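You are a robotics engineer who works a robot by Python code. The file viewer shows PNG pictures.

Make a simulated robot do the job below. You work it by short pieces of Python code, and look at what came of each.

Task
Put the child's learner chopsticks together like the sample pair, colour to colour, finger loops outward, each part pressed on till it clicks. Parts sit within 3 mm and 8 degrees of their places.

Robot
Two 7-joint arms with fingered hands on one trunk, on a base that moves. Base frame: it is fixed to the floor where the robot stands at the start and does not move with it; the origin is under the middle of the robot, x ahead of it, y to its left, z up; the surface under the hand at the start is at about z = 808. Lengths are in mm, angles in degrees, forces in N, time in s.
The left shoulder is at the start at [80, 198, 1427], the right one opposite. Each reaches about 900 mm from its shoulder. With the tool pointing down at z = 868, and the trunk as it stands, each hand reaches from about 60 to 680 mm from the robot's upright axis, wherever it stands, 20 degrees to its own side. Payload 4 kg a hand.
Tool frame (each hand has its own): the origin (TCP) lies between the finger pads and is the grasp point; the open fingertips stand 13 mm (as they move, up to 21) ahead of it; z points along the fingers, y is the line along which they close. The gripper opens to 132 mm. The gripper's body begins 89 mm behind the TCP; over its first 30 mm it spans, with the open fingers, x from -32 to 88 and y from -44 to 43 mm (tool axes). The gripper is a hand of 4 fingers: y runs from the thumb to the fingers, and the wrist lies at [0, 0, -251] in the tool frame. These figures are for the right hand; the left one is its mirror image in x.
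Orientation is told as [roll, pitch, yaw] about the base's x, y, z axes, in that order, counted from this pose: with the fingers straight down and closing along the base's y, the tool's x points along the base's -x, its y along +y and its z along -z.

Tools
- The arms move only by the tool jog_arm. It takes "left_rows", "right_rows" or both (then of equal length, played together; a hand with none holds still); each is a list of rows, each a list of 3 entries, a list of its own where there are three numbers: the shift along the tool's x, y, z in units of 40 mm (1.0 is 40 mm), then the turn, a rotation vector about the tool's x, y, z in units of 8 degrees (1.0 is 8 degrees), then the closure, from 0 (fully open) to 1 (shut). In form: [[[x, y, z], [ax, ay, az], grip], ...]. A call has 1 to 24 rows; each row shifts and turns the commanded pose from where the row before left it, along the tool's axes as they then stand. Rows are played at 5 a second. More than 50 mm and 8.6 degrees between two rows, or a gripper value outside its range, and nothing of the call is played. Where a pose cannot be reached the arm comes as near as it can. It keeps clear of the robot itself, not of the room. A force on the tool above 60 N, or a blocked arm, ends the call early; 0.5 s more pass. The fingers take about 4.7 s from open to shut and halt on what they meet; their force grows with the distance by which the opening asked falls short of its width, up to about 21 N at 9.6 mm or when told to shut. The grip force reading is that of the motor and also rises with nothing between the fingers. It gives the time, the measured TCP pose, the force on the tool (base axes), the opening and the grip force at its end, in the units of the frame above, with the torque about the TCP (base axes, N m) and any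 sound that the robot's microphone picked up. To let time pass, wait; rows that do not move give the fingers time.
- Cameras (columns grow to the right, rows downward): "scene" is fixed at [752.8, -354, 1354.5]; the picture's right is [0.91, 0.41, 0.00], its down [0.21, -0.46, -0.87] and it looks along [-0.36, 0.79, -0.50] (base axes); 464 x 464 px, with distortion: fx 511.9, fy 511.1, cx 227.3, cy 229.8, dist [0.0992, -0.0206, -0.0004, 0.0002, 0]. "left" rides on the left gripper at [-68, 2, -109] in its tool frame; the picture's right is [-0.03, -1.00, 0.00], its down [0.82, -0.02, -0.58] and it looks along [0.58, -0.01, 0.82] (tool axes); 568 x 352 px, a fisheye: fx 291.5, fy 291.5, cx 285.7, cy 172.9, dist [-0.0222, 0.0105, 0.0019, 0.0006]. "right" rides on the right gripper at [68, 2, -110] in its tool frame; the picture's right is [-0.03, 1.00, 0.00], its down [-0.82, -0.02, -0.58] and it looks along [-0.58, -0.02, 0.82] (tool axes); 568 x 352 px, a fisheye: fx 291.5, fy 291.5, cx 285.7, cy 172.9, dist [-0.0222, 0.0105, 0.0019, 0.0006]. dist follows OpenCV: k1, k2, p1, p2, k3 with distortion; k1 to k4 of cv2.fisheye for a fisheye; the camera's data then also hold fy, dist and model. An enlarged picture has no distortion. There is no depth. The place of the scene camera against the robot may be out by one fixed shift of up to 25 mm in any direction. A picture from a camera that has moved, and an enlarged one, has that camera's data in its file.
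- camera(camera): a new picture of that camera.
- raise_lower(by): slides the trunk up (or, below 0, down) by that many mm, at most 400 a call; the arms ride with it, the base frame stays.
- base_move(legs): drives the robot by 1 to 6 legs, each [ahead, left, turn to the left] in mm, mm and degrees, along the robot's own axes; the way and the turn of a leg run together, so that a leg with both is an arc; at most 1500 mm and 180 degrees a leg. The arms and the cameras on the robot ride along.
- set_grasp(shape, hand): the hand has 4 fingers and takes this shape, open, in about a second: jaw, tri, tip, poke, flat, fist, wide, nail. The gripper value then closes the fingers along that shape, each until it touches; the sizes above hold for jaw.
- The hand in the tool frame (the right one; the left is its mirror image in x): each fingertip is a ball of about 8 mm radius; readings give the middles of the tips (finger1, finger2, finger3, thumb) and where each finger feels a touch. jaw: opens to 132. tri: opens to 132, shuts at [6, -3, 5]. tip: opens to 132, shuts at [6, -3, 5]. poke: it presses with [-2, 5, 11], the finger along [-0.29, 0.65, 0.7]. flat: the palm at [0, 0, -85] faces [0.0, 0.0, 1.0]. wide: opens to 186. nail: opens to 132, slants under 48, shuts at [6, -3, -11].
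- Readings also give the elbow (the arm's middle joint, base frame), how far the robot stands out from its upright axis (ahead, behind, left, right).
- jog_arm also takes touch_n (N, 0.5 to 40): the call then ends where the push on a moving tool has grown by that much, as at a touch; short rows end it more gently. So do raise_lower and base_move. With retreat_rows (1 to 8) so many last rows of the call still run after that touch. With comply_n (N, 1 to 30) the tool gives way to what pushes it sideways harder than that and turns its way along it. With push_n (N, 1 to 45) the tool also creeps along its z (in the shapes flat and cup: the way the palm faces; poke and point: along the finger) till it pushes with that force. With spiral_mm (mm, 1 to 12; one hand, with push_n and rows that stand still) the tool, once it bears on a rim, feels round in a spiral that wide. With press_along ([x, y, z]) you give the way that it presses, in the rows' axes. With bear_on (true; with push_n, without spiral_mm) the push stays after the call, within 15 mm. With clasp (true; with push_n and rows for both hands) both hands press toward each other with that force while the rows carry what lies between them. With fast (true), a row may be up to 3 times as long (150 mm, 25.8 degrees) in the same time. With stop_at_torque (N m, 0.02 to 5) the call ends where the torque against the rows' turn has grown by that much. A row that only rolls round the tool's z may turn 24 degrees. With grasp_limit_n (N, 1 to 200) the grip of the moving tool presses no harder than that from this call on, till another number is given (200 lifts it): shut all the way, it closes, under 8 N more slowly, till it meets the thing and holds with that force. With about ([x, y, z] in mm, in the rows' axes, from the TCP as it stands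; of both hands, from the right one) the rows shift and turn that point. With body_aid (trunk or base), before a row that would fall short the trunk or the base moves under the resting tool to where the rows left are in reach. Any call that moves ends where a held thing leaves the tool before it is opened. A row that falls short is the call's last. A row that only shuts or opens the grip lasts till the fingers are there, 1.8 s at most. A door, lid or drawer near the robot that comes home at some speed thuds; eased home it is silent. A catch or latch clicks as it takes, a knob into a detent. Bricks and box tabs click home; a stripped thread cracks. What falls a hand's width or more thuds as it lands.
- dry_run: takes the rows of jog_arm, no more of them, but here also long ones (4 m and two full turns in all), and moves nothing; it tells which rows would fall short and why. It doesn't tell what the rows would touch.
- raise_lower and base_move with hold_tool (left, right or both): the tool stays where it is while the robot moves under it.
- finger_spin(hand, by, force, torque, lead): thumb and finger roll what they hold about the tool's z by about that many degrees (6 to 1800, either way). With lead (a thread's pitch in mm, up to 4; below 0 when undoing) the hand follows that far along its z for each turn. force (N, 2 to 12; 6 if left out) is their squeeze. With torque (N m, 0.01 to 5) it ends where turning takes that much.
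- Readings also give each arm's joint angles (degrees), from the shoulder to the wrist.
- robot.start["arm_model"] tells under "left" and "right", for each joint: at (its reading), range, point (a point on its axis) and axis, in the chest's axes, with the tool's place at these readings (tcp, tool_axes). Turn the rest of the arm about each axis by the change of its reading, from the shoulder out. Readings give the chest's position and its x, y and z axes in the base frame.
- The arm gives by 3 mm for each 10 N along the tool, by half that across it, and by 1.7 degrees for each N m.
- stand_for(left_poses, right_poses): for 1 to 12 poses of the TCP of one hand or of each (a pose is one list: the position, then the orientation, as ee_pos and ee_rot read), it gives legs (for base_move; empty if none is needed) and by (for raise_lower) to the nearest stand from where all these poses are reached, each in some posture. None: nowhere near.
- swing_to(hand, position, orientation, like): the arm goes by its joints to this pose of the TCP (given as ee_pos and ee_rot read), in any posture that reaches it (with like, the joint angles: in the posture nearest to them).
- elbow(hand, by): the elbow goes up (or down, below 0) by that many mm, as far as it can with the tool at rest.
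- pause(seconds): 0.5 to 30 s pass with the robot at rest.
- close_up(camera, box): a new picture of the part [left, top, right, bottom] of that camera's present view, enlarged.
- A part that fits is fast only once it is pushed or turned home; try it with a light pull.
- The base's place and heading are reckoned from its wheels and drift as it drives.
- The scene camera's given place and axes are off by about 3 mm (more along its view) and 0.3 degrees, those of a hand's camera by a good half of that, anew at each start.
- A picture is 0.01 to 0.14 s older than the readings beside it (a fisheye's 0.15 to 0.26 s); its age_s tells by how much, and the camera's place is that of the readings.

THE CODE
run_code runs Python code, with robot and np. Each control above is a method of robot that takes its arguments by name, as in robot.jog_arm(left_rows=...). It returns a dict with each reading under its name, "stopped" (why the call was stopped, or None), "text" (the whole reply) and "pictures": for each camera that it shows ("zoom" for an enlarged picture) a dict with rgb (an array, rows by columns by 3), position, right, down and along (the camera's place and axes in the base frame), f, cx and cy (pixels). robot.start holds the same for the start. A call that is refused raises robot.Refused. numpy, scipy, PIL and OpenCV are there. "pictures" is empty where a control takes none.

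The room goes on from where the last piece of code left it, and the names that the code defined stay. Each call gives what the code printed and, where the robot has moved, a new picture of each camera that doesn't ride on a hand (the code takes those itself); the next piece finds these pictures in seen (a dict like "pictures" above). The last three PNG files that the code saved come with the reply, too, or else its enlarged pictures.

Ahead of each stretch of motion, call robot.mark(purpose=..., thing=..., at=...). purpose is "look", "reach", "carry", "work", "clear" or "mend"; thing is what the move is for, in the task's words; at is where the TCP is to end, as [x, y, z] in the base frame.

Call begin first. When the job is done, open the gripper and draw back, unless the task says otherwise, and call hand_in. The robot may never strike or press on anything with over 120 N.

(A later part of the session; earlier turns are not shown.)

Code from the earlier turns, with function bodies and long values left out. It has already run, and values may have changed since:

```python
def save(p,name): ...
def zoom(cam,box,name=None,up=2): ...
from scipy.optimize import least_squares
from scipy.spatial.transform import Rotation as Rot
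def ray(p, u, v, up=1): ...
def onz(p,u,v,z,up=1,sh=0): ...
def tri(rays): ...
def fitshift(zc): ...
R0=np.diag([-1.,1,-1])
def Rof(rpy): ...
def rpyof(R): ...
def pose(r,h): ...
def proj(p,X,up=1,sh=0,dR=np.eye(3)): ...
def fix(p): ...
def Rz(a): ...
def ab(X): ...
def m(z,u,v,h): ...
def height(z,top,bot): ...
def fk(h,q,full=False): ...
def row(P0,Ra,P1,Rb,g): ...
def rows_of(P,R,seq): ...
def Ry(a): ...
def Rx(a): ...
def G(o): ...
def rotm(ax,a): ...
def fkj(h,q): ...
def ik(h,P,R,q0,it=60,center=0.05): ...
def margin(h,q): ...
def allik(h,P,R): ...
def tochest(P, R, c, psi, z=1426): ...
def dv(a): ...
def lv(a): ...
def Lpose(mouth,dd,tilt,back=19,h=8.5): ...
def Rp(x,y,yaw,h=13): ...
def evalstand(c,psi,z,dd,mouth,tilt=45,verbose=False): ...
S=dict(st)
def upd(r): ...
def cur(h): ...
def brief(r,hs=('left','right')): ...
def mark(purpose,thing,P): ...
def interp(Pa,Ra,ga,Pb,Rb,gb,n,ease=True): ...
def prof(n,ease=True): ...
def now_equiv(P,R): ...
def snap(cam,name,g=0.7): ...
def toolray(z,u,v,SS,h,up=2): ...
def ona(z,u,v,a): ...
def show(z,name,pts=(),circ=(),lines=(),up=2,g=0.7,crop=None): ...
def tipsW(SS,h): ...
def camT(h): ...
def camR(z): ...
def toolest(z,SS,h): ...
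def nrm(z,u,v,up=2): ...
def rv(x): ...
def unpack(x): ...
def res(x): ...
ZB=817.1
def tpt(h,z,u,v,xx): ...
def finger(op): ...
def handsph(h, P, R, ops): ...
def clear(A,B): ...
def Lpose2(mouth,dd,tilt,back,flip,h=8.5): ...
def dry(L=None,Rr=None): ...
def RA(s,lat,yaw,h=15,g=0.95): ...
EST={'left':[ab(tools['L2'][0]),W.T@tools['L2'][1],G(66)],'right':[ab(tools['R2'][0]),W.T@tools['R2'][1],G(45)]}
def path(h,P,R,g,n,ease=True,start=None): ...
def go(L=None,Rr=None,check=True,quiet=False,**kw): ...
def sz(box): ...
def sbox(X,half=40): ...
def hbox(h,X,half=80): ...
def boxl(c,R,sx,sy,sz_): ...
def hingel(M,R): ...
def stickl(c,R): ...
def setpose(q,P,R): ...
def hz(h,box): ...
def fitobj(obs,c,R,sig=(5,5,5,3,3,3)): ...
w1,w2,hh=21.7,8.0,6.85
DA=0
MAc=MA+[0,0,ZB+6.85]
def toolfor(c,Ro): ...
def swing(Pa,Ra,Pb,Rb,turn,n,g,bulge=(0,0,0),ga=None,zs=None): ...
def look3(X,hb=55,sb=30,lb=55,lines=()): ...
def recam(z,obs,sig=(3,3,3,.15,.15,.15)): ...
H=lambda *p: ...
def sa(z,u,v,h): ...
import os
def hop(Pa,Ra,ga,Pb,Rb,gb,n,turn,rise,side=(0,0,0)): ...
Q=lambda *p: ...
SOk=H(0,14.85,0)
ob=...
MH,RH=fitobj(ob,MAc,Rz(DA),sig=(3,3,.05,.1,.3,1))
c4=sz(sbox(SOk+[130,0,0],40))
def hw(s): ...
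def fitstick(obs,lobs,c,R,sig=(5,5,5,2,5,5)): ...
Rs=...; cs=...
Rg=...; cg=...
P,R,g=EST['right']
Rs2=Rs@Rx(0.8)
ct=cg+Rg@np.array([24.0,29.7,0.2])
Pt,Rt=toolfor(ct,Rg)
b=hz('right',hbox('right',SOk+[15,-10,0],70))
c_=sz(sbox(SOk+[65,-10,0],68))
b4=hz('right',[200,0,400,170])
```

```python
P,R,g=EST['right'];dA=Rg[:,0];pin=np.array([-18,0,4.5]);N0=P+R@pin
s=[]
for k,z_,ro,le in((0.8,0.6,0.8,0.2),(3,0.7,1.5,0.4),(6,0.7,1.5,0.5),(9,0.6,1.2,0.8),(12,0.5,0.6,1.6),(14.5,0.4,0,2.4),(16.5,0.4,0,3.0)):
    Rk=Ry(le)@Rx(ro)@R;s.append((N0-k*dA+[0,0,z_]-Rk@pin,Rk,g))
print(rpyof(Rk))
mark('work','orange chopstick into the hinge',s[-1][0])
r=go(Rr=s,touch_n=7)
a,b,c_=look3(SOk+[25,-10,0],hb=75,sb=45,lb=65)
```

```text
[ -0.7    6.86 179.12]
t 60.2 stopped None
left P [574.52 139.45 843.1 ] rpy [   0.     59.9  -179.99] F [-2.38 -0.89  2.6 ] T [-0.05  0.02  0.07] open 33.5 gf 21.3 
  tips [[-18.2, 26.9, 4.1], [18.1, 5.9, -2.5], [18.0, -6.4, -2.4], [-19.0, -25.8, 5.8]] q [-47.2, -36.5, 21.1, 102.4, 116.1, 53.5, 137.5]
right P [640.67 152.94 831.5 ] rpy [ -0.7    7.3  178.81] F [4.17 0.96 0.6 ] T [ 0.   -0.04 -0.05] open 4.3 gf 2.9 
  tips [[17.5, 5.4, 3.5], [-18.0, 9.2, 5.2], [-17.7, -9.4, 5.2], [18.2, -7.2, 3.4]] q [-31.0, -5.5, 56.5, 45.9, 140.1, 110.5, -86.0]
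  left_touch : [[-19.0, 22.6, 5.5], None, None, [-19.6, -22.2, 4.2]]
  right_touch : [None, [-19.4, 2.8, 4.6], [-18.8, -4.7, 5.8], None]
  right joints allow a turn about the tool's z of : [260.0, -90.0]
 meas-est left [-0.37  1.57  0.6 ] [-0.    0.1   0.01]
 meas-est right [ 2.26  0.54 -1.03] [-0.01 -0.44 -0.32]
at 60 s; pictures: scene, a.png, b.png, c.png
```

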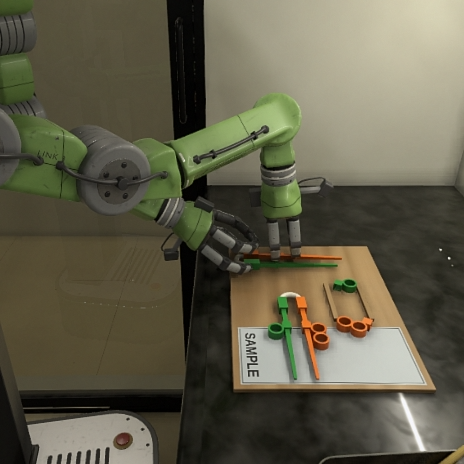

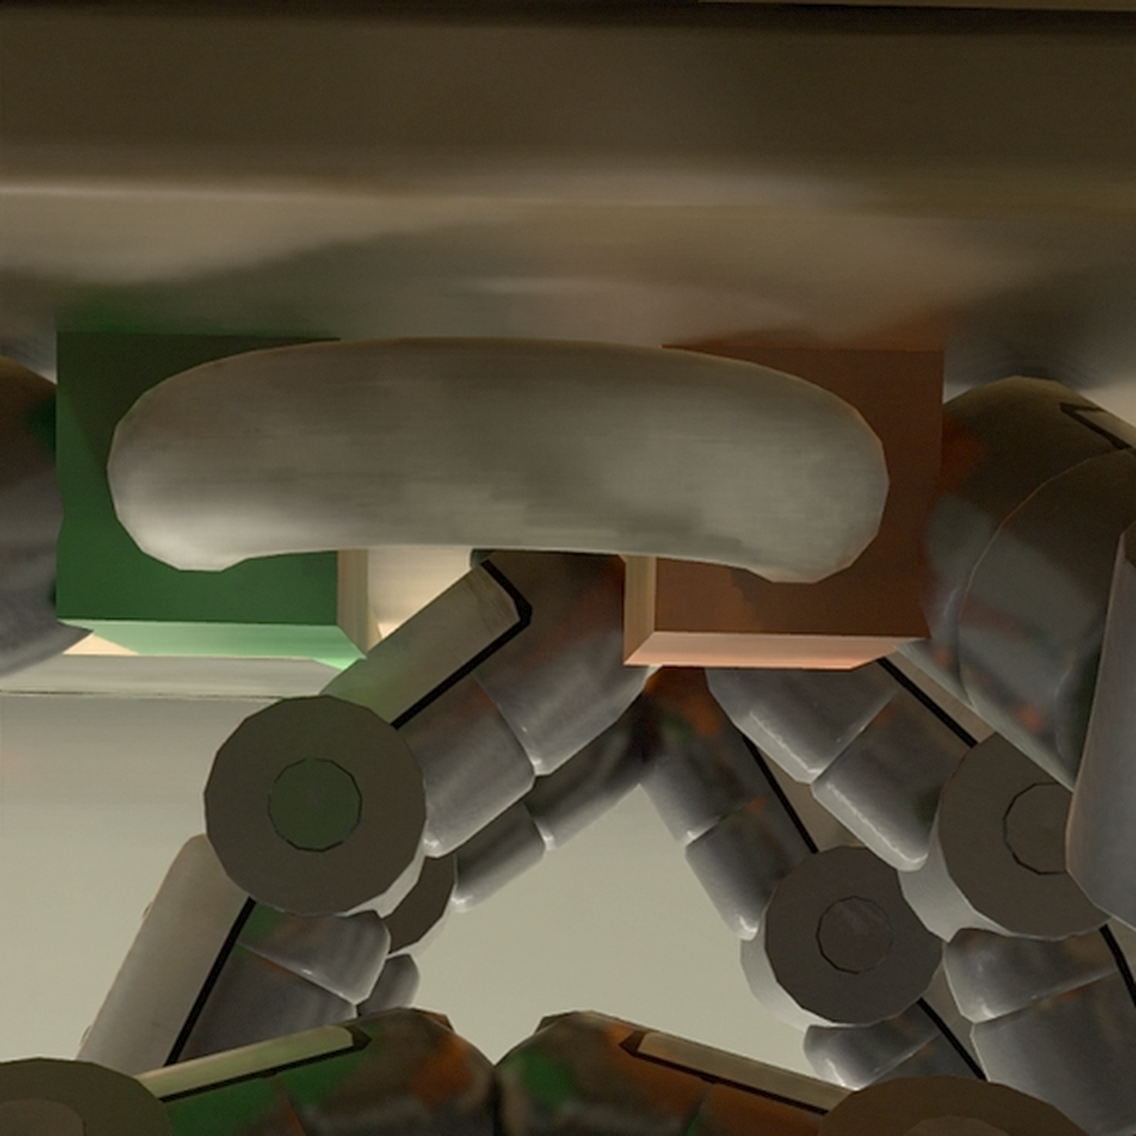

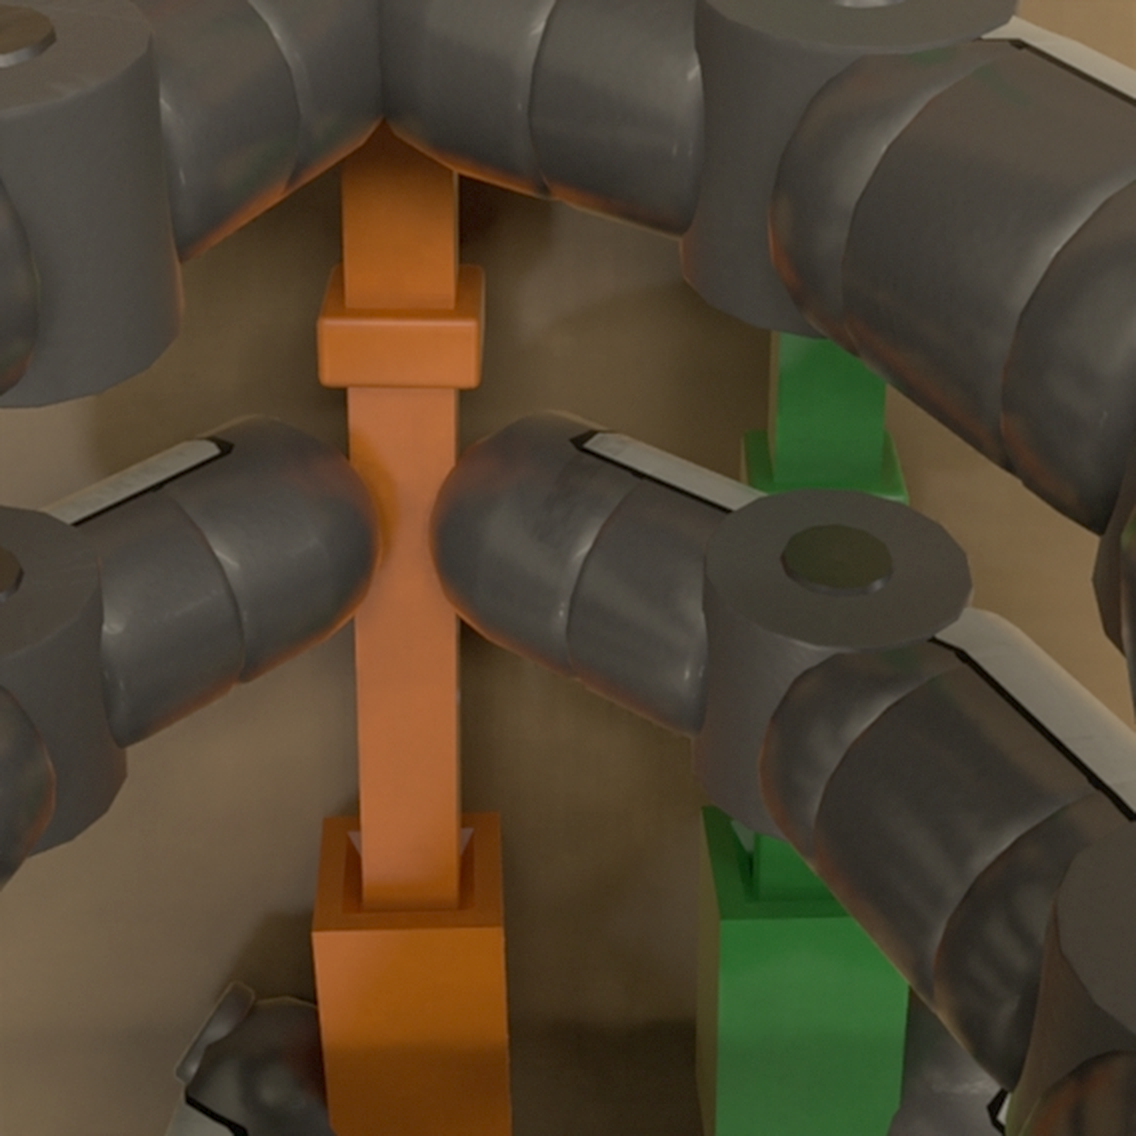

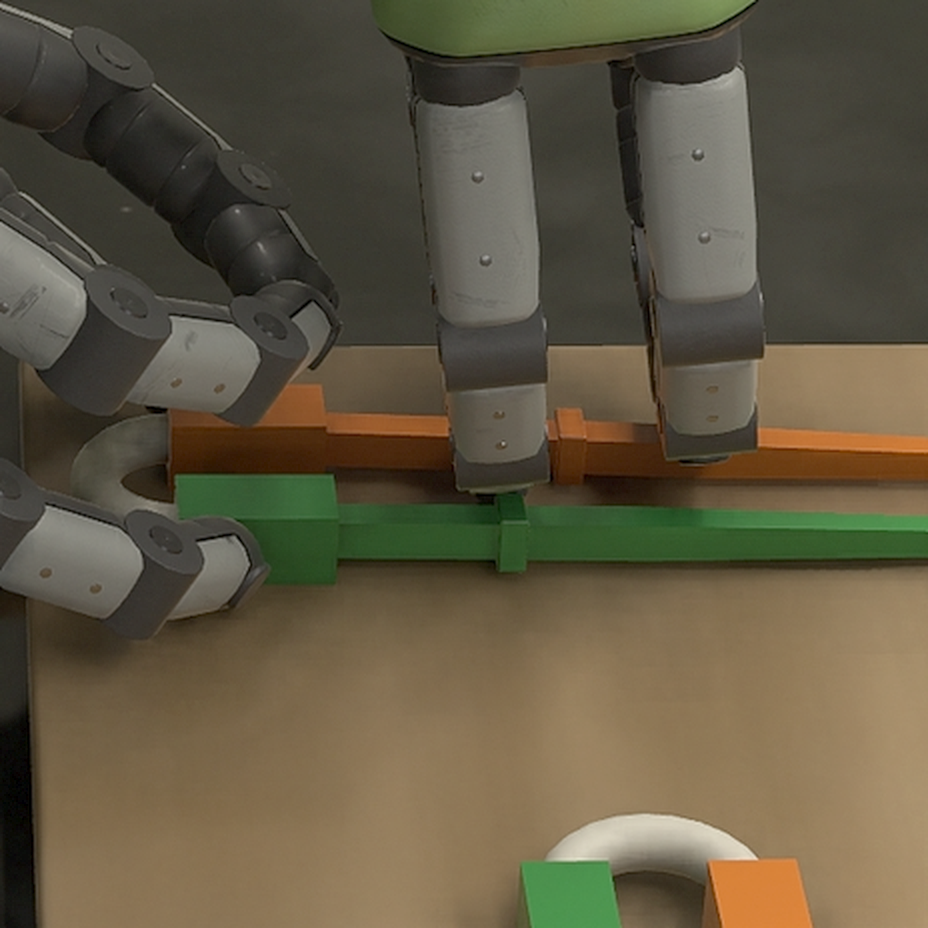

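```python
P,R,g=EST['right']
s=[(P,R,1.)]+[(P-k*dA+np.array([0,0,0.5-0.06*k]),R,1.) for k in(1,3,5.5,8,10.5,13,15)]
mark('work','orange chopstick into the hinge',s[-1][0])
r=go(Rr=s,touch_n=12,grasp_limit_n=18)
a,b,c_=look3(SOk+[25,-10,0],hb=75,sb=45,lb=65);os.remove('a.png')
```

```text
t 62.4 stopped None
left P [573.6  138.88 843.7 ] rpy [  -0.1    59.7  -179.99] F [-5.45 -1.58  4.  ] T [-0.03  0.11  0.05] open 33.5 gf 20.6 
  tips [[-18.2, 26.9, 4.1], [18.1, 5.9, -2.5], [18.0, -6.4, -2.4], [-19.2, -25.3, 3.8]] q [-47.4, -36.7, 21.2, 102.5, 116.1, 53.8, 137.4]
right P [625.43 152.3  833.9 ] rpy [ -0.8    7.5  178.91] F [4.63 0.75 2.1 ] T [ 0.01 -0.04  0.  ] open 6.5 gf 2.6 
  tips [[17.5, 5.4, 3.5], [-17.5, 8.3, 3.7], [-17.7, -9.4, 5.2], [18.0, -8.8, 4.3]] q [-32.2, -8.7, 58.0, 48.1, 139.5, 111.3, -85.3]
  left_touch : [[-19.0, 23.6, 4.6], None, None, [-18.9, -21.8, 4.6]]
  right_touch : [None, [-19.0, 2.6, 5.9], [-18.8, -4.2, 6.4], None]
  right joints allow a turn about the tool's z of : [260.0, -90.0]
 meas-est left [-1.29  1.    1.2 ] [0.05 0.3  0.09]
 meas-est right [ 2.02 -0.14  1.54] [ 0.09 -0.65 -0.2 ]
at 62 s; pictures: scene, b.png, c.png
```

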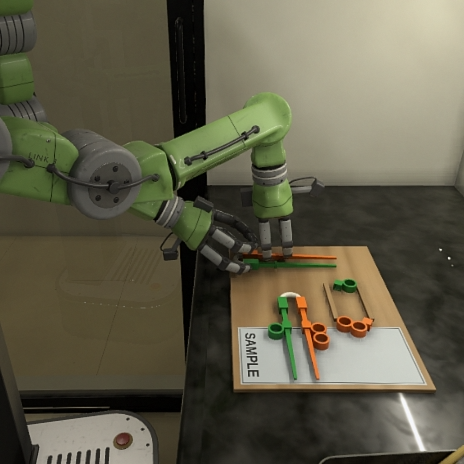

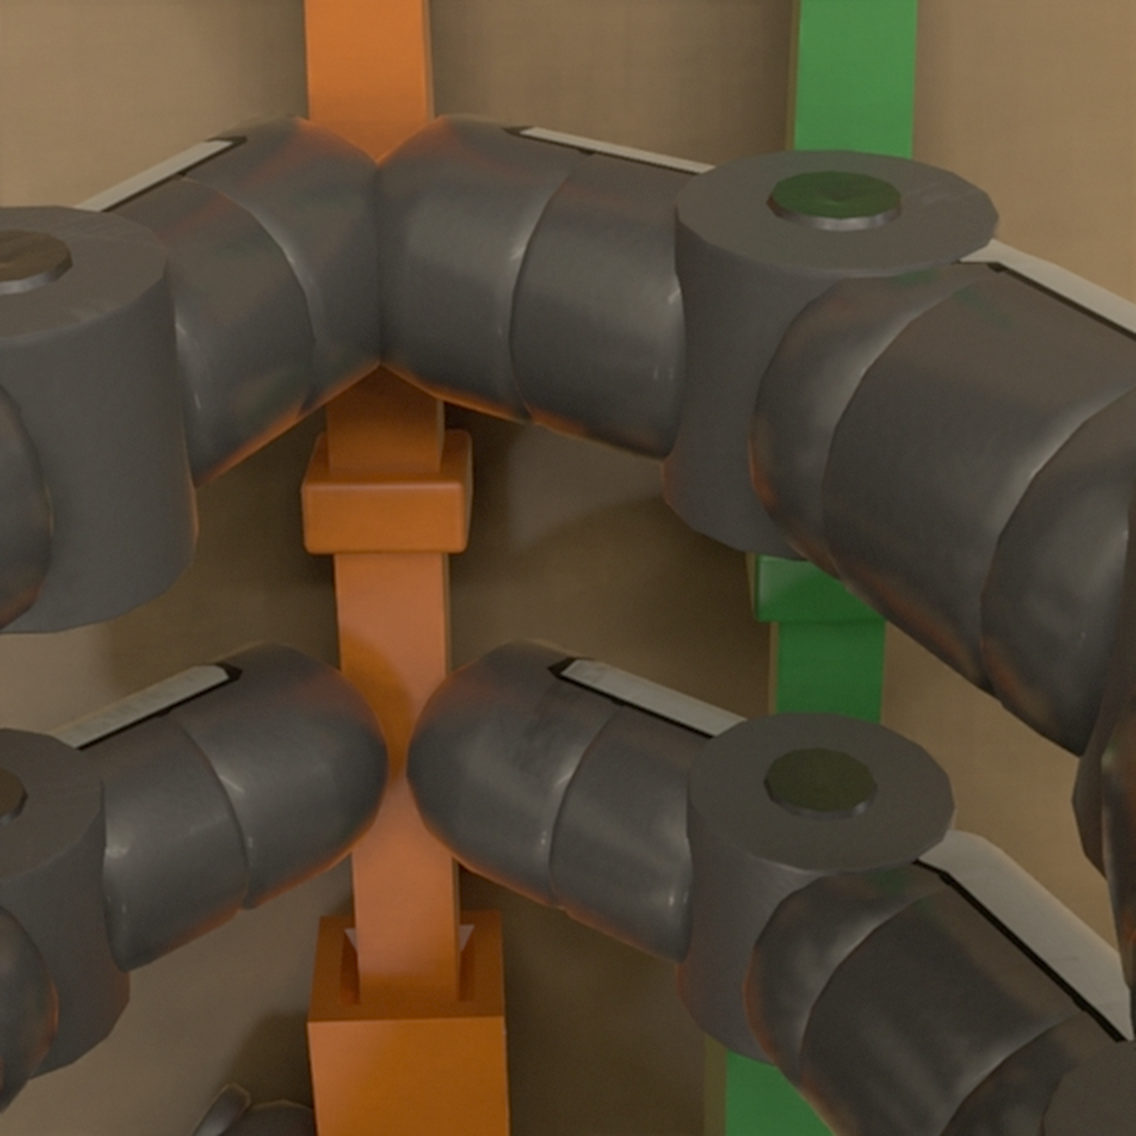

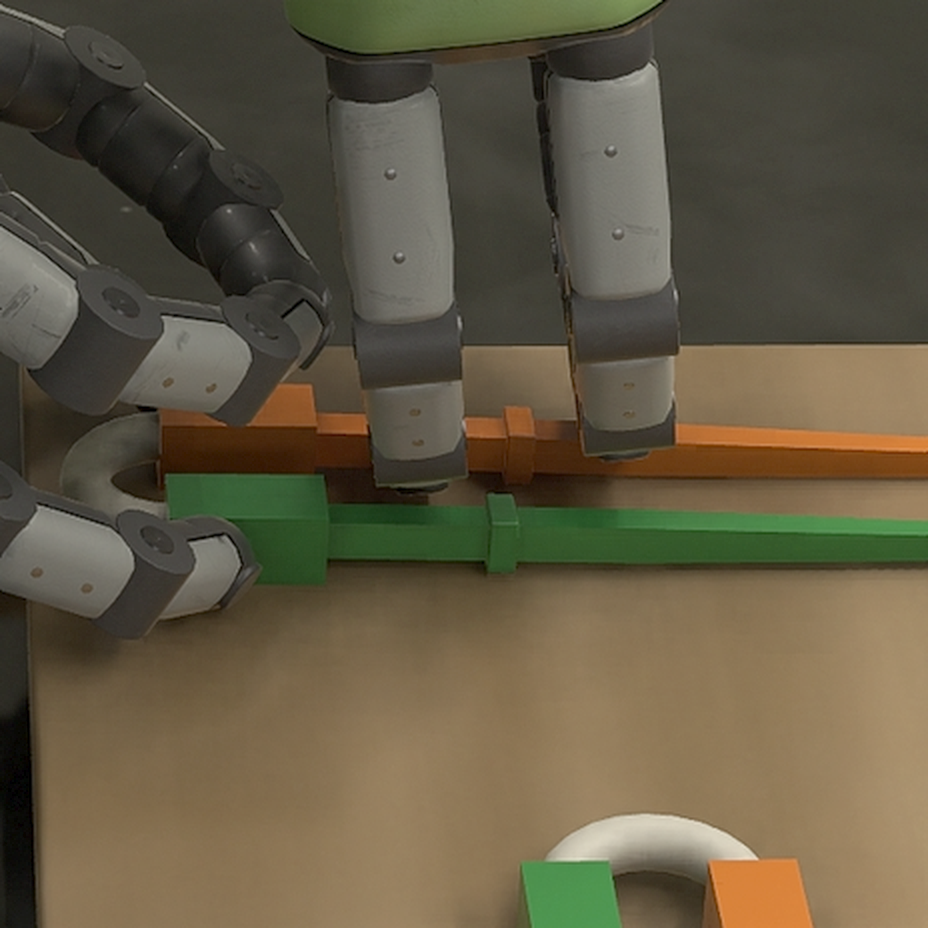

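```python
P,R,g=EST['right'];N0=P+R@pin
col=sa(c_,535,421,11.3);print('collar tip face',col,'pinch cmd',N0, 'mouth',sa(c_,316,425,13.7))
mark('mend','orange chopstick, new grip behind its collar',P+30*dA)
R2=Ry(2.5)@R
s=[(P+3*dA,R,1.),(P+3*dA,R,G(11.5))]
Nt=np.array([col[0]+1.8+7.5,N0[1],N0[2]])
for f_,z_ in((0.15,4.5),(0.4,7.5),(0.7,7.5),(0.93,4.5),(1,1.5),(1,0.0)):
    Rk=Ry(2.5*f_)@R;s.append((N0+(Nt-N0)*f_+[0,0,z_]-Rk@pin,Rk,G(11.5)))
s+=[(s[-1][0],Rk,1.)]
r=go(Rr=s,grasp_limit_n=15)
a,b,c_=look3(SOk+[35,-10,0],hb=85,sb=45,lb=65);os.remove('a.png')
```

```text
collar tip face [629.29 151.49 828.4 ] pinch cmd [606.08 152.76 825.74] mouth [589.33 146.49 830.8 ]
t 66.0 stopped None
left P [575.84 138.96 842.6 ] rpy [ -0.2   60.   179.91] F [-0.41 -0.91  3.1 ] T [-0.02  0.02 -0.01] open 33.3 gf 21.0 
  tips [[-18.2, 26.9, 4.1], [18.1, 5.9, -2.5], [18.0, -6.4, -2.4], [-19.2, -25.3, 3.8]] q [-47.0, -36.4, 21.1, 102.3, 116.2, 53.3, 137.4]
right P [656.07 152.74 832.5 ] rpy [ -0.5    4.7  178.81] F [0.84 1.6  1.  ] T [ 0.03 -0.07 -0.06] open 0.9 gf 8.7 
  tips [[18.0, 6.1, 3.5], [-17.8, 10.3, 4.6], [-17.7, -8.7, 6.2], [18.4, -6.4, 3.5]] q [-29.0, 0.6, 53.6, 41.3, 141.4, 111.2, -88.2]
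  left_touch : [[-18.6, 22.5, 4.9], None, None, [-18.8, -22.1, 5.2]]
  right_touch : [None, [-19.0, 3.3, 6.4], [-18.4, -2.7, 7.4], None]
  right joints allow a turn about the tool's z of : [270.0, -90.0]
 meas-est left [0.94 1.08 0.1 ] [ 0.1  -0.    0.08]
 meas-est right [-0.13  0.29  0.91] [-0.17 -0.34 -0.33]
at 66 s; pictures: scene, b.png, c.png
```

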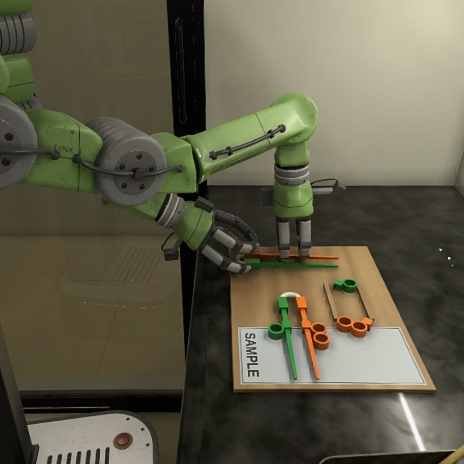

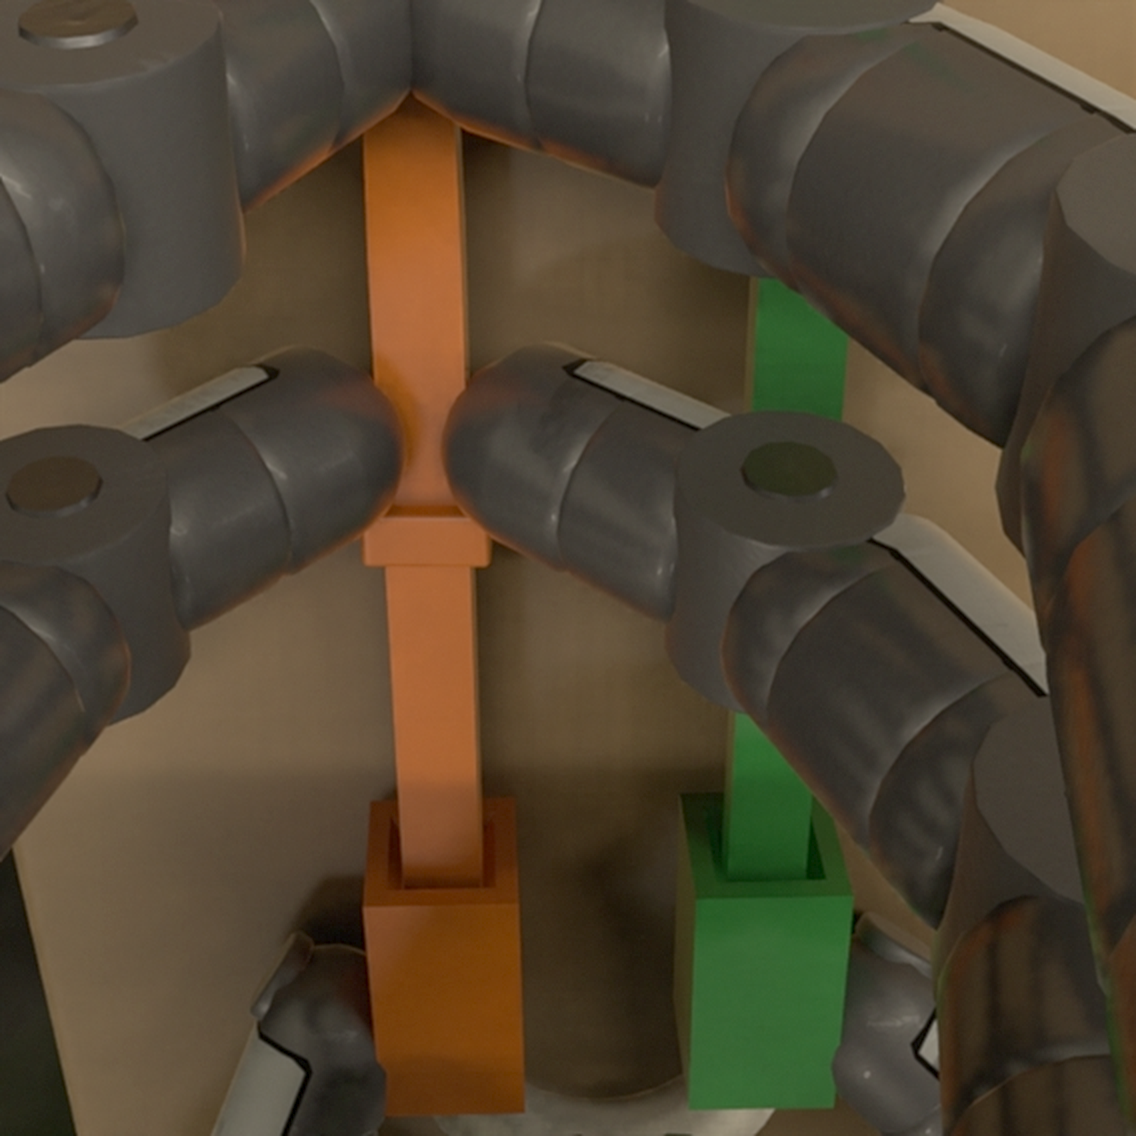

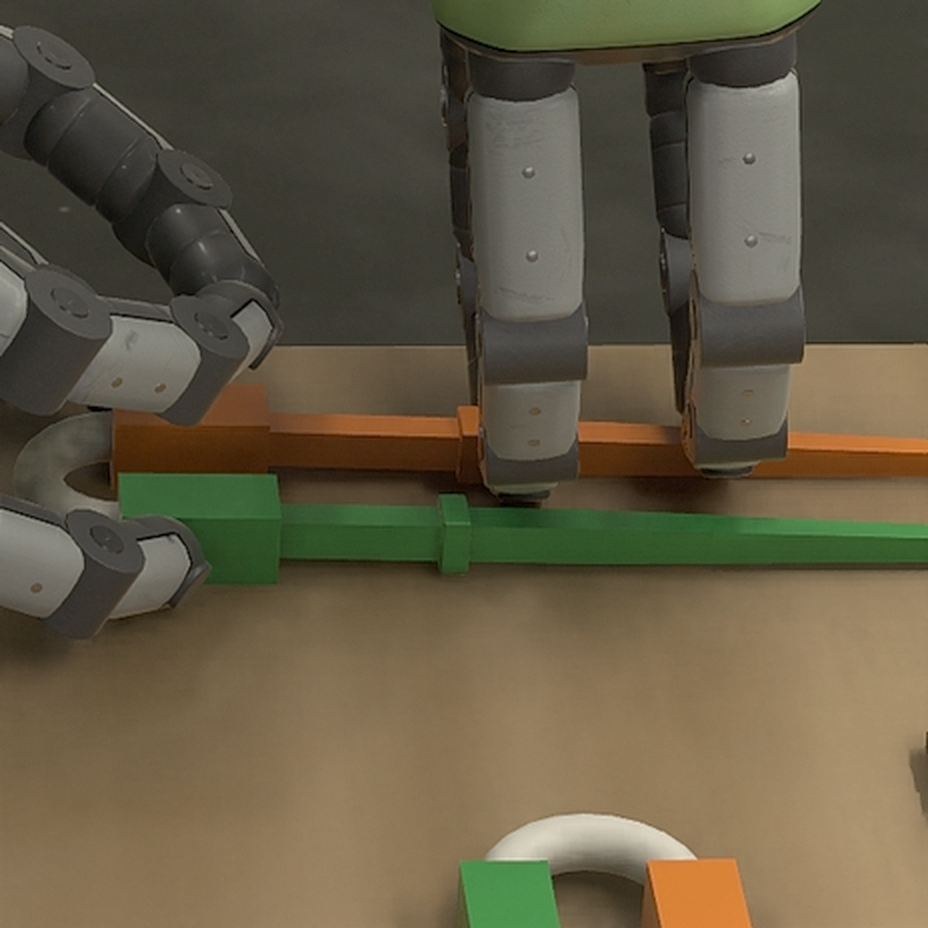

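```python
P,R,g=EST['right'];dA=dv(0)
s=[(P-k*dA+np.array([0,0,-0.05*k]),R,1.) for k in(0.5,2,4.5,7,9.5,12,14,16,17.5,19,20.3)]
mark('work','orange chopstick into the hinge',s[-1][0])
r=go(Rr=s,touch_n=15,grasp_limit_n=18)
a,b,c_=look3(SOk+[35,-10,0],hb=85,sb=45,lb=65);os.remove('a.png')
```

```text
t 68.7 stopped None
left P [570.37 139.26 842.  ] rpy [  -0.2    59.5  -179.99] F [-12.71  -1.13   5.5 ] T [0.01 0.22 0.1 ] open 33.8 gf 21.3 
  tips [[-18.2, 26.9, 4.1], [18.1, 5.9, -2.5], [18.0, -6.4, -2.4], [-19.2, -25.3, 3.8]] q [-47.7, -37.0, 21.3, 102.8, 116.1, 54.5, 137.2]
right P [642.5  151.89 833.8 ] rpy [ -0.7    5.2  179.21] F [15.44  1.32  1.9 ] T [ 0.04 -0.11 -0.11] open 0.8 gf 18.2 
  tips [[18.2, 5.2, 3.9], [-17.7, 7.7, 4.9], [-17.9, -8.9, 5.2], [18.8, -4.7, 3.8]] q [-30.1, -3.1, 55.6, 43.8, 140.7, 112.0, -87.9]
  left_touch : [[-18.8, 22.0, 4.8], None, None, [-19.3, -21.5, 4.9]]
  right_touch : [None, [-19.2, 3.6, 5.9], [-19.2, -4.9, 5.6], None]
  right joints allow a turn about the tool's z of : [270.0, -90.0]
  heard : snap
 meas-est left [-4.53  1.37 -0.5 ] [0.1  0.5  0.18]
 meas-est right [ 6.6  -0.55  3.22] [ 0.03 -0.84  0.08]
at 69 s; pictures: scene, b.png, c.png
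```

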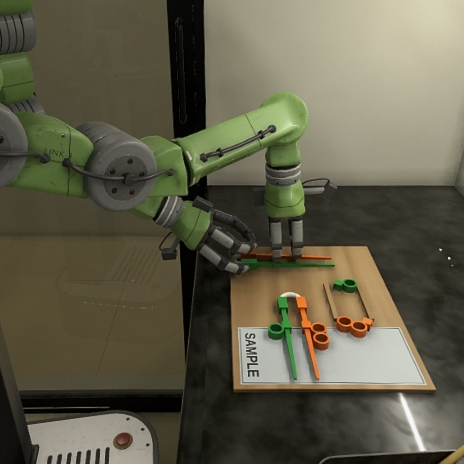

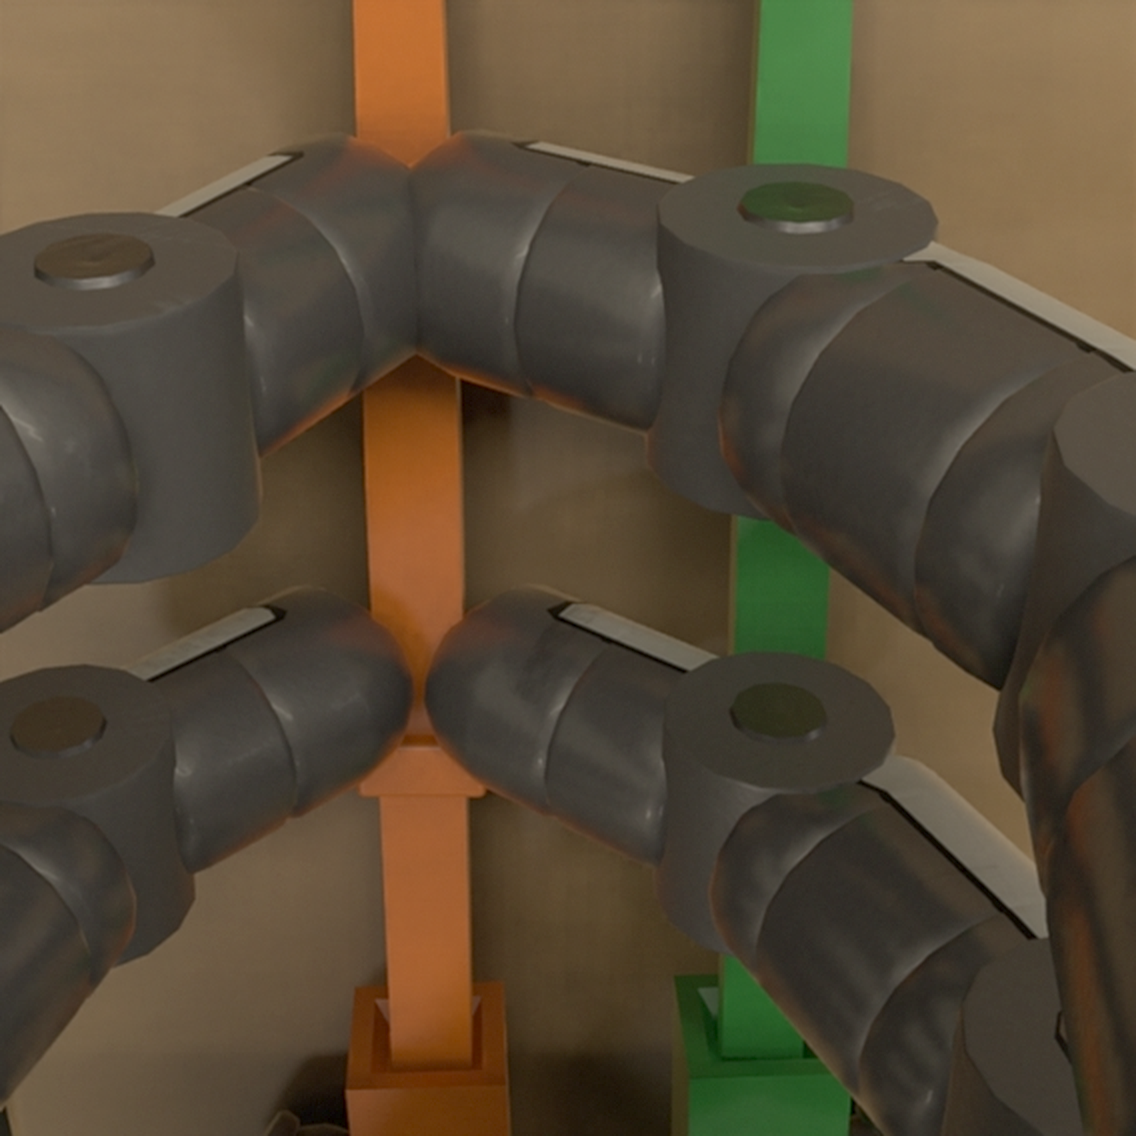

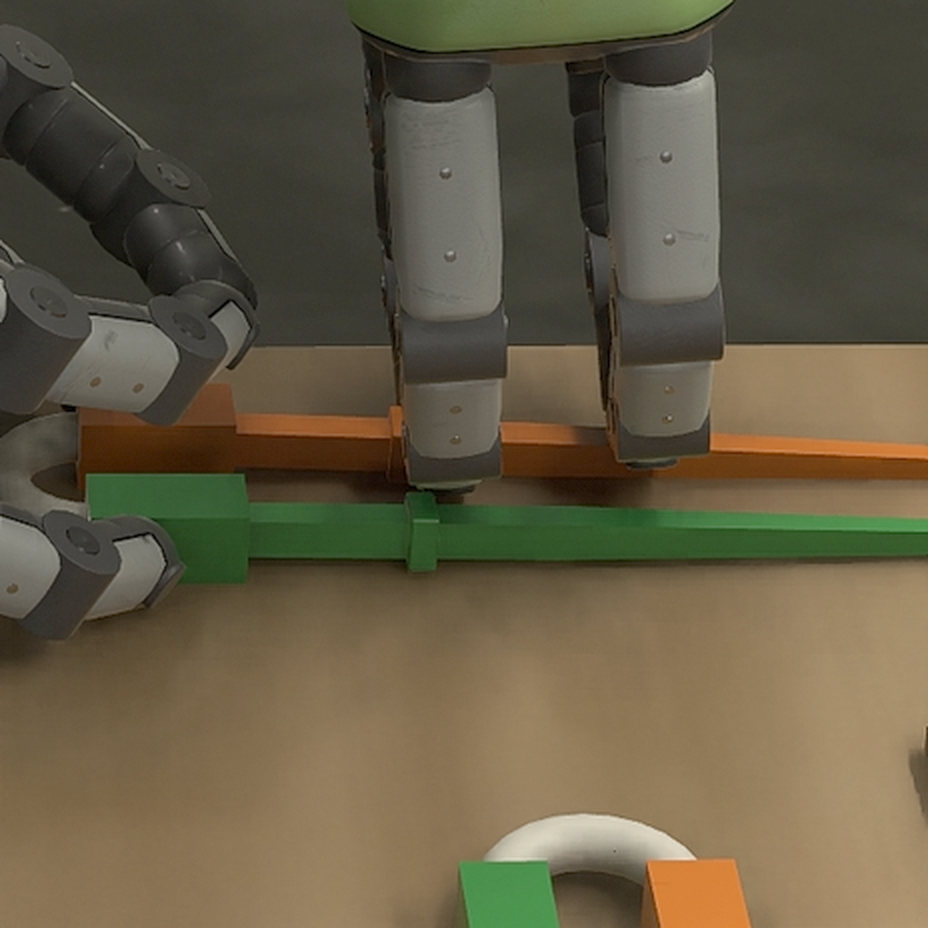

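```python
P,R,g=EST['right']
s=[(P+k*dA+np.array([0,0,0.14*k]),R,1.) for k in(3,8,13,16.5,18.5)]
mark('work','orange chopstick, light pull',s[-1][0])
r=go(Rr=s)
c_=sz(sbox(SOk+[55,-15,0],68));show(c_,'c.png',lines=stickl(H(33,-14.85,0),RH),crop=(0,250,928,650))
```

```text
t 70.2 stopped None
left P [577.02 138.42 842.3 ] rpy [ -0.2   60.3  179.81] F [ 4.32 -0.65  1.4 ] T [-0.04 -0.04 -0.03] open 33.3 gf 21.4 
  tips [[-18.5, 26.1, 3.9], [18.1, 5.9, -2.5], [18.0, -6.4, -2.4], [-18.0, -27.3, 4.7]] q [-46.9, -36.2, 21.0, 102.1, 116.0, 53.0, 137.6]
right P [652.39 151.89 832.7 ] rpy [ -0.5    4.1  179.21] F [-4.92  1.03  1.9 ] T [-0.01  0.04 -0.05] open 0.8 gf 18.0 
  tips [[18.2, 5.2, 3.9], [-17.8, 7.1, 5.3], [-17.9, -8.9, 5.2], [18.8, -4.7, 3.8]] q [-29.0, 0.5, 53.8, 41.2, 141.3, 112.1, -89.1]
  left_touch : [[-17.9, 21.9, 5.5], None, None, [-18.8, -21.5, 4.5]]
  right_touch : [None, [-19.1, 3.1, 7.3], [-19.1, -3.9, 7.2], None]
  right joints allow a turn about the tool's z of : [270.0, -90.0]
 meas-est left [ 2.13  0.54 -0.2 ] [ 0.1  -0.3  -0.02]
 meas-est right [-2.01 -0.56 -0.47] [-0.16  0.26  0.07]
at 70 s; pictures: scene, c.png
```

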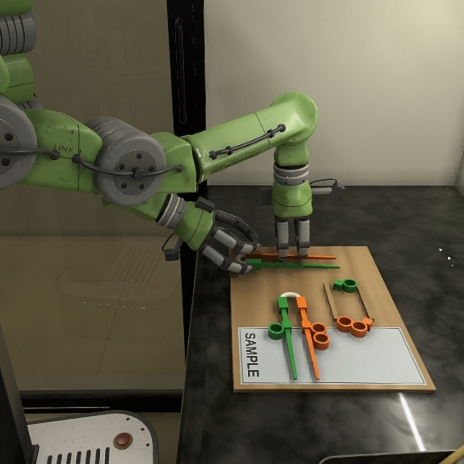

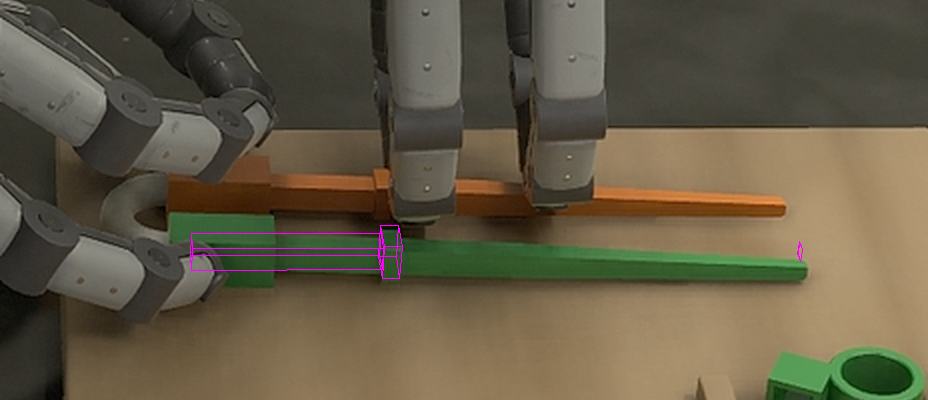

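```python
P,R,g=EST['right']
P0=P-4.5*dA+np.array([0,0,2.8])
mark('clear','orange chopstick',P0)
go(Rr=[(P-3*dA+[0,0,1.6],R,1.),(P0,R,1.),(P0,R,G(11.5))],quiet=True);print(S['right_opening'],S['right_fingertips'])
RG=np.array([740.8,59.2,ZB])
Rt=Rz(165)@R0@Ry(3);assert (Rt@[36,0,0])[2]>0
pin=np.array([-18,0,5.]);Pg=RG+[0,0,9.8]-Rt@pin
s=hop(P0,R,G(11.5),Pg+[0,0,17],Rt,G(35),13,-14,32)
s=[(p,R_,G(11.5) if i<2 else g_) for i,(p,R_,g_) in enumerate(s)]
mark('reach','green finger loop',Pg)
go(Rr=s)
def circl(c,r): return [[c+r*dv(t) for t in range(0,361,10)]]
b=hz('right',[130,30,430,330]);c_=sz(sbox(RG+[-10,25,10],45));c2=sz(sbox(SOk+[55,-15,0],68))
show(b,'b.png',lines=circl(RG+[0,0,13],12)+circl(RG+[0,0,13],9),circ=[(t,8) for t in b['tips']])
show(c2,'c.png',lines=stickl(H(31.2,-14.85,0),RH),crop=(0,250,928,650))
a=hz('left',hbox('left',H(60,0,0),65));show(a,'a.png')
```

```text
11.7 [[18.5, 12.9, 5.0], [-17.8, 14.1, 4.7], [-18.4, -13.3, 4.6], [19.4, -13.9, 4.5]]
t 75.8 stopped None
left P [575.67 138.6  843.  ] rpy [  -0.1    60.1  -179.89] F [-0.07  0.58  2.3 ] T [-0.05  0.01  0.  ] open 33.6 gf 21.1 
  tips [[-18.3, 26.8, 4.8], [17.8, 5.5, -0.9], [18.0, -6.4, -2.4], [-18.0, -27.3, 4.7]] q [-47.2, -36.5, 21.0, 102.4, 115.9, 53.4, 137.7]
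right P [759.45  54.76 849.8 ] rpy [ -0.1    3.   165.01] F [-0.2  -0.68  0.2 ] T [-0.03  0.03 -0.02] open 33.8 gf 0.1 
  tips [[18.6, 25.5, 5.9], [-18.1, 24.6, 5.0], [-17.8, -25.0, 5.2], [17.4, -25.4, 4.7]] q [-13.3, 16.0, 45.4, 32.5, 142.2, 111.2, -90.1]
  left_touch : [[-18.7, 22.3, 5.0], None, None, [-18.1, -22.5, 5.6]]
  right joints allow a turn about the tool's z of : [270.0, -90.0]
 meas-est left [0.78 0.71 0.5 ] [ 0.05 -0.1   0.19]
 meas-est right [ 1.54  0.14 -0.04] [ 0.1  -0.03  0.01]
at 76 s; pictures: scene, b.png, c.png, a.png
```

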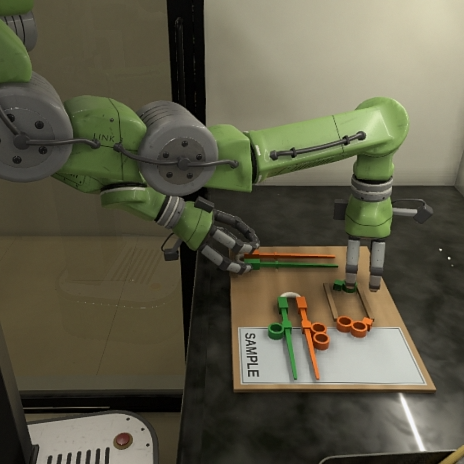

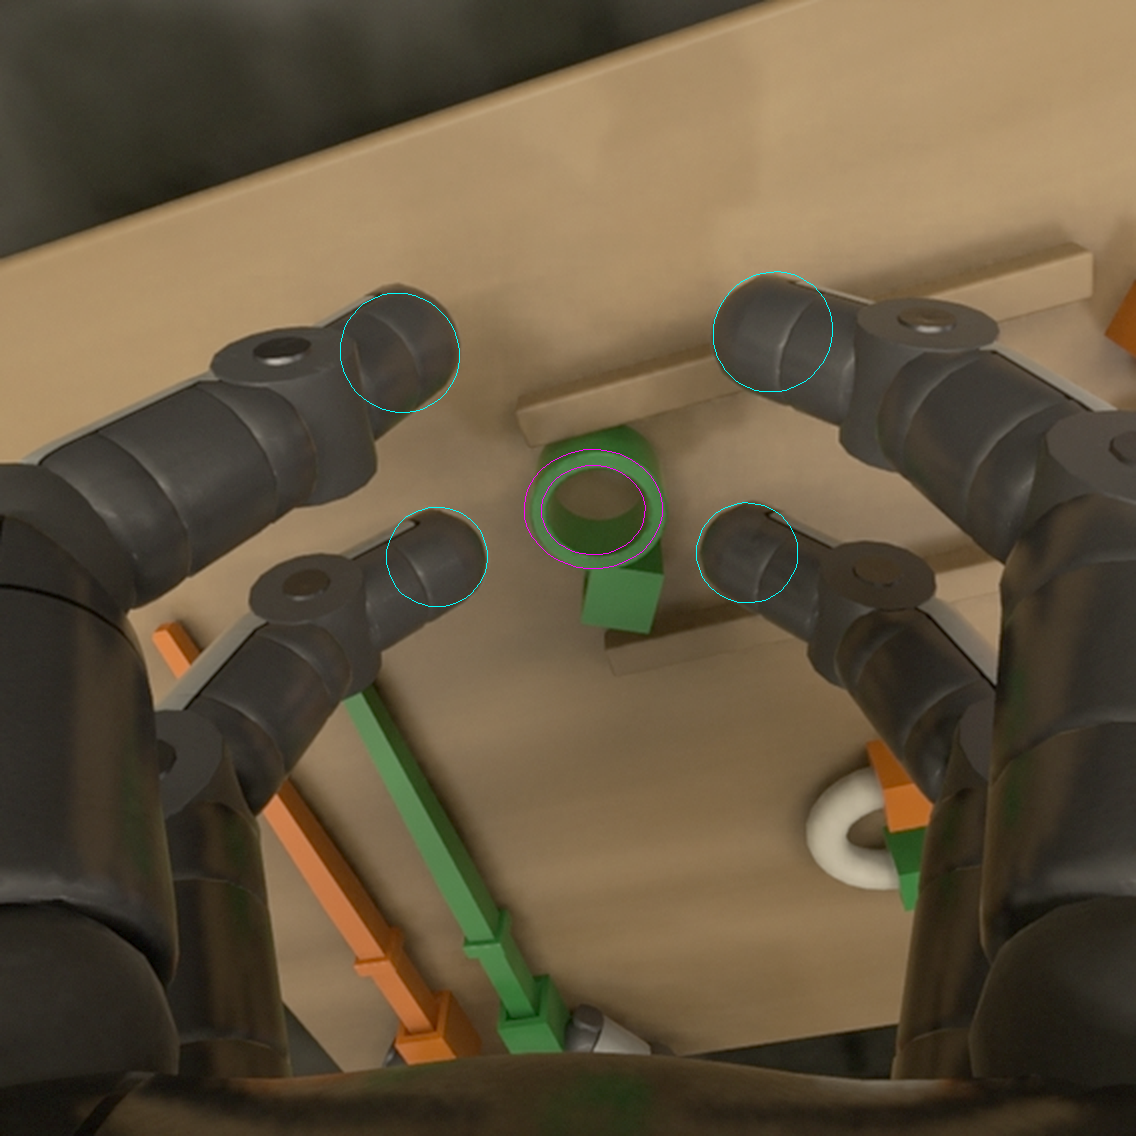

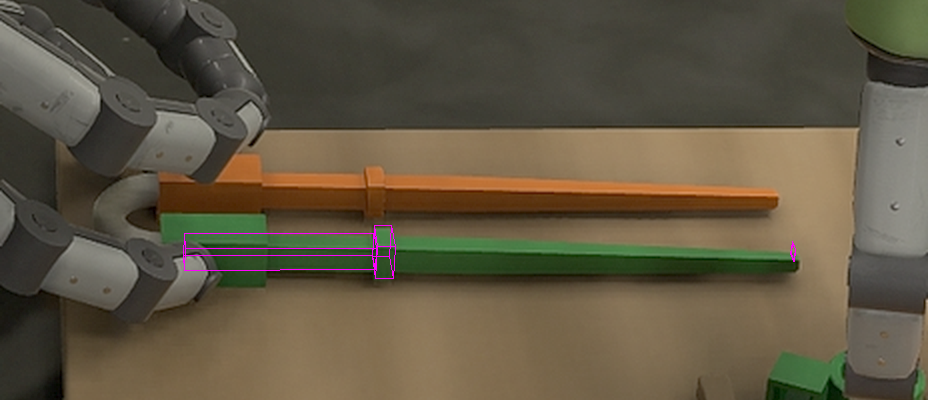

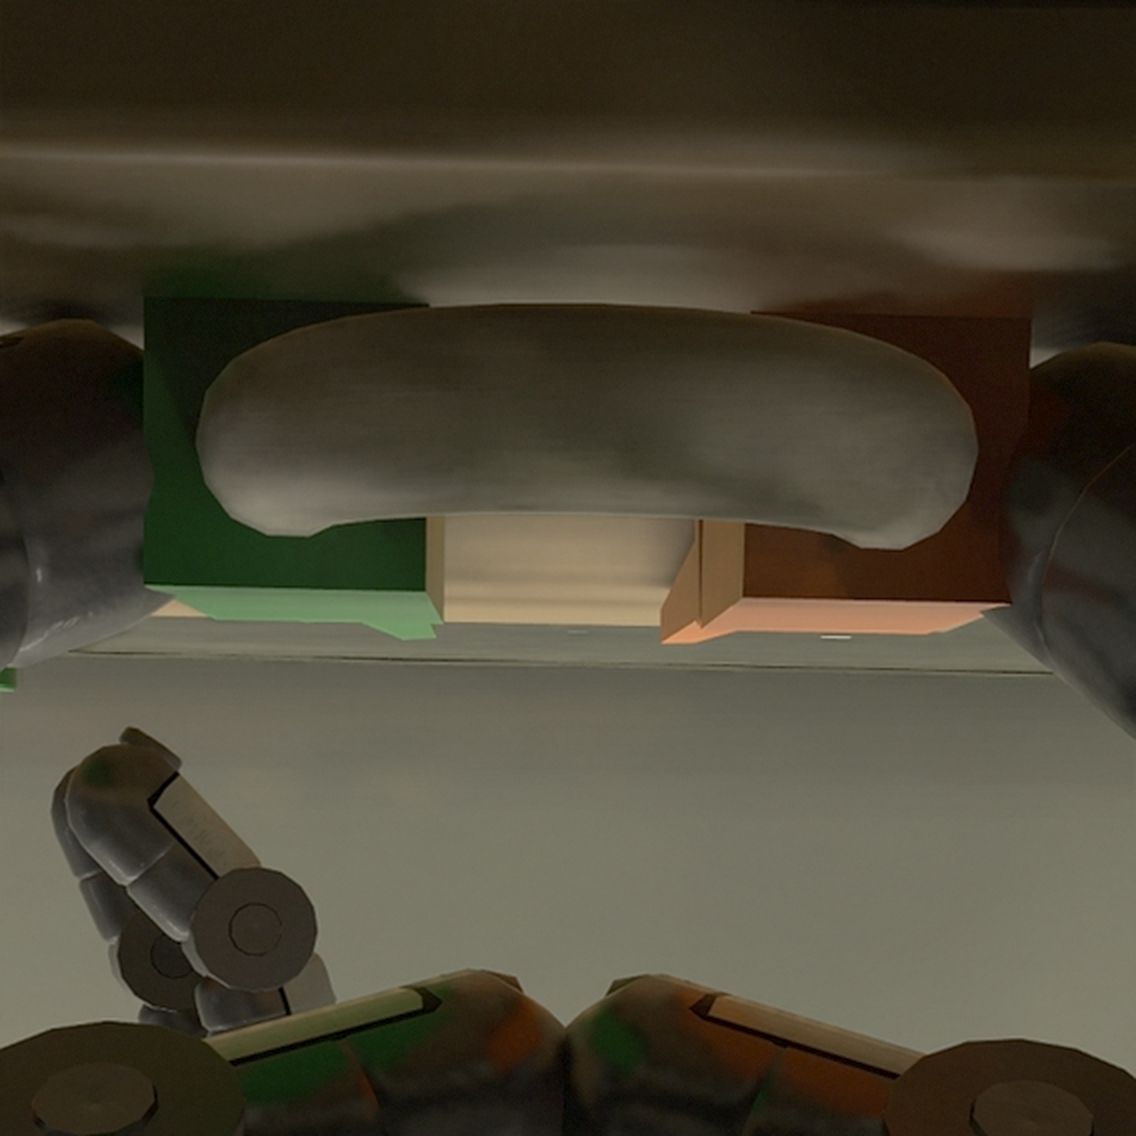

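```python
PL,RL,gL=EST['left'];pL_=np.array([-18,0,4.5]);RL2=Ry(-1.5)@RL;PL2=PL+RL@pL_-RL2@pL_
P1=Pg+Rt@np.array([0,0.5,0])+[0,0,-0.3]
mark('reach','green finger loop',P1)
go(path('left',PL2,RL2,None,5),path('right',P1,Rt,None,5)+[(P1,Rt,G(22)),(P1,Rt,1.)],grasp_limit_n=200)
b=hz('right',[160,60,400,300]);c2=sz(sbox(SOk+[90,-45,0],68))
show(b,'b.png',lines=circl(RG+[0,0,13],11.7),circ=[(t,8) for t in b['tips']])
show(c2,'c.png',lines=stickl(H(31.2,-14.85,0),RH))
a=hz('left',hbox('left',H(60,-10,0),75));show(a,'a.png')
```

```text
t 83.8 stopped None
left P [575.32 138.54 843.3 ] rpy [   0.4    61.4  -179.69] F [0.35 0.28 1.  ] T [-0.02 -0.02  0.02] open 35.7 gf 9.8 
  tips [[-17.7, 27.0, 4.6], [18.5, 12.8, 1.1], [18.0, -12.8, 0.0], [-18.5, -27.8, 4.8]] q [-47.9, -36.3, 20.0, 102.2, 113.3, 52.4, 141.1]
right P [758.2   54.67 832.7 ] rpy [ -0.1    3.   165.01] F [-0.2   0.53 -0.2 ] T [-0.    0.01  0.03] open 22.8 gf 21.2 
  tips [[17.8, 12.4, 2.5], [-18.7, 16.7, 5.5], [-17.6, -17.8, 4.6], [18.7, -15.8, 3.0]] q [-13.2, 16.8, 42.4, 32.3, 143.8, 108.0, -88.4]
  left_mean force : [0.05, 0.0, -0.06]
  left_touch : [[-19.6, 21.7, 6.7], None, None, [-17.5, -21.8, 4.0]]
  right_mean force : [-0.05, -0.11, -0.13]
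  right_touch : [None, [-17.4, 10.8, 4.1], [-18.8, -12.5, 3.6], None]
  left joints allow a turn about the tool's z of : [340.0, -30.0]
  right joints allow a turn about the tool's z of : [260.0, -90.0]
 meas-est left [0.89 0.66 0.67] [-0.19  0.1  -0.05]
 meas-est right [0.42 0.54 0.16] [ 0.1  -0.03  0.01]
at 85 s; pictures: scene, b.png, c.png, a.png
```

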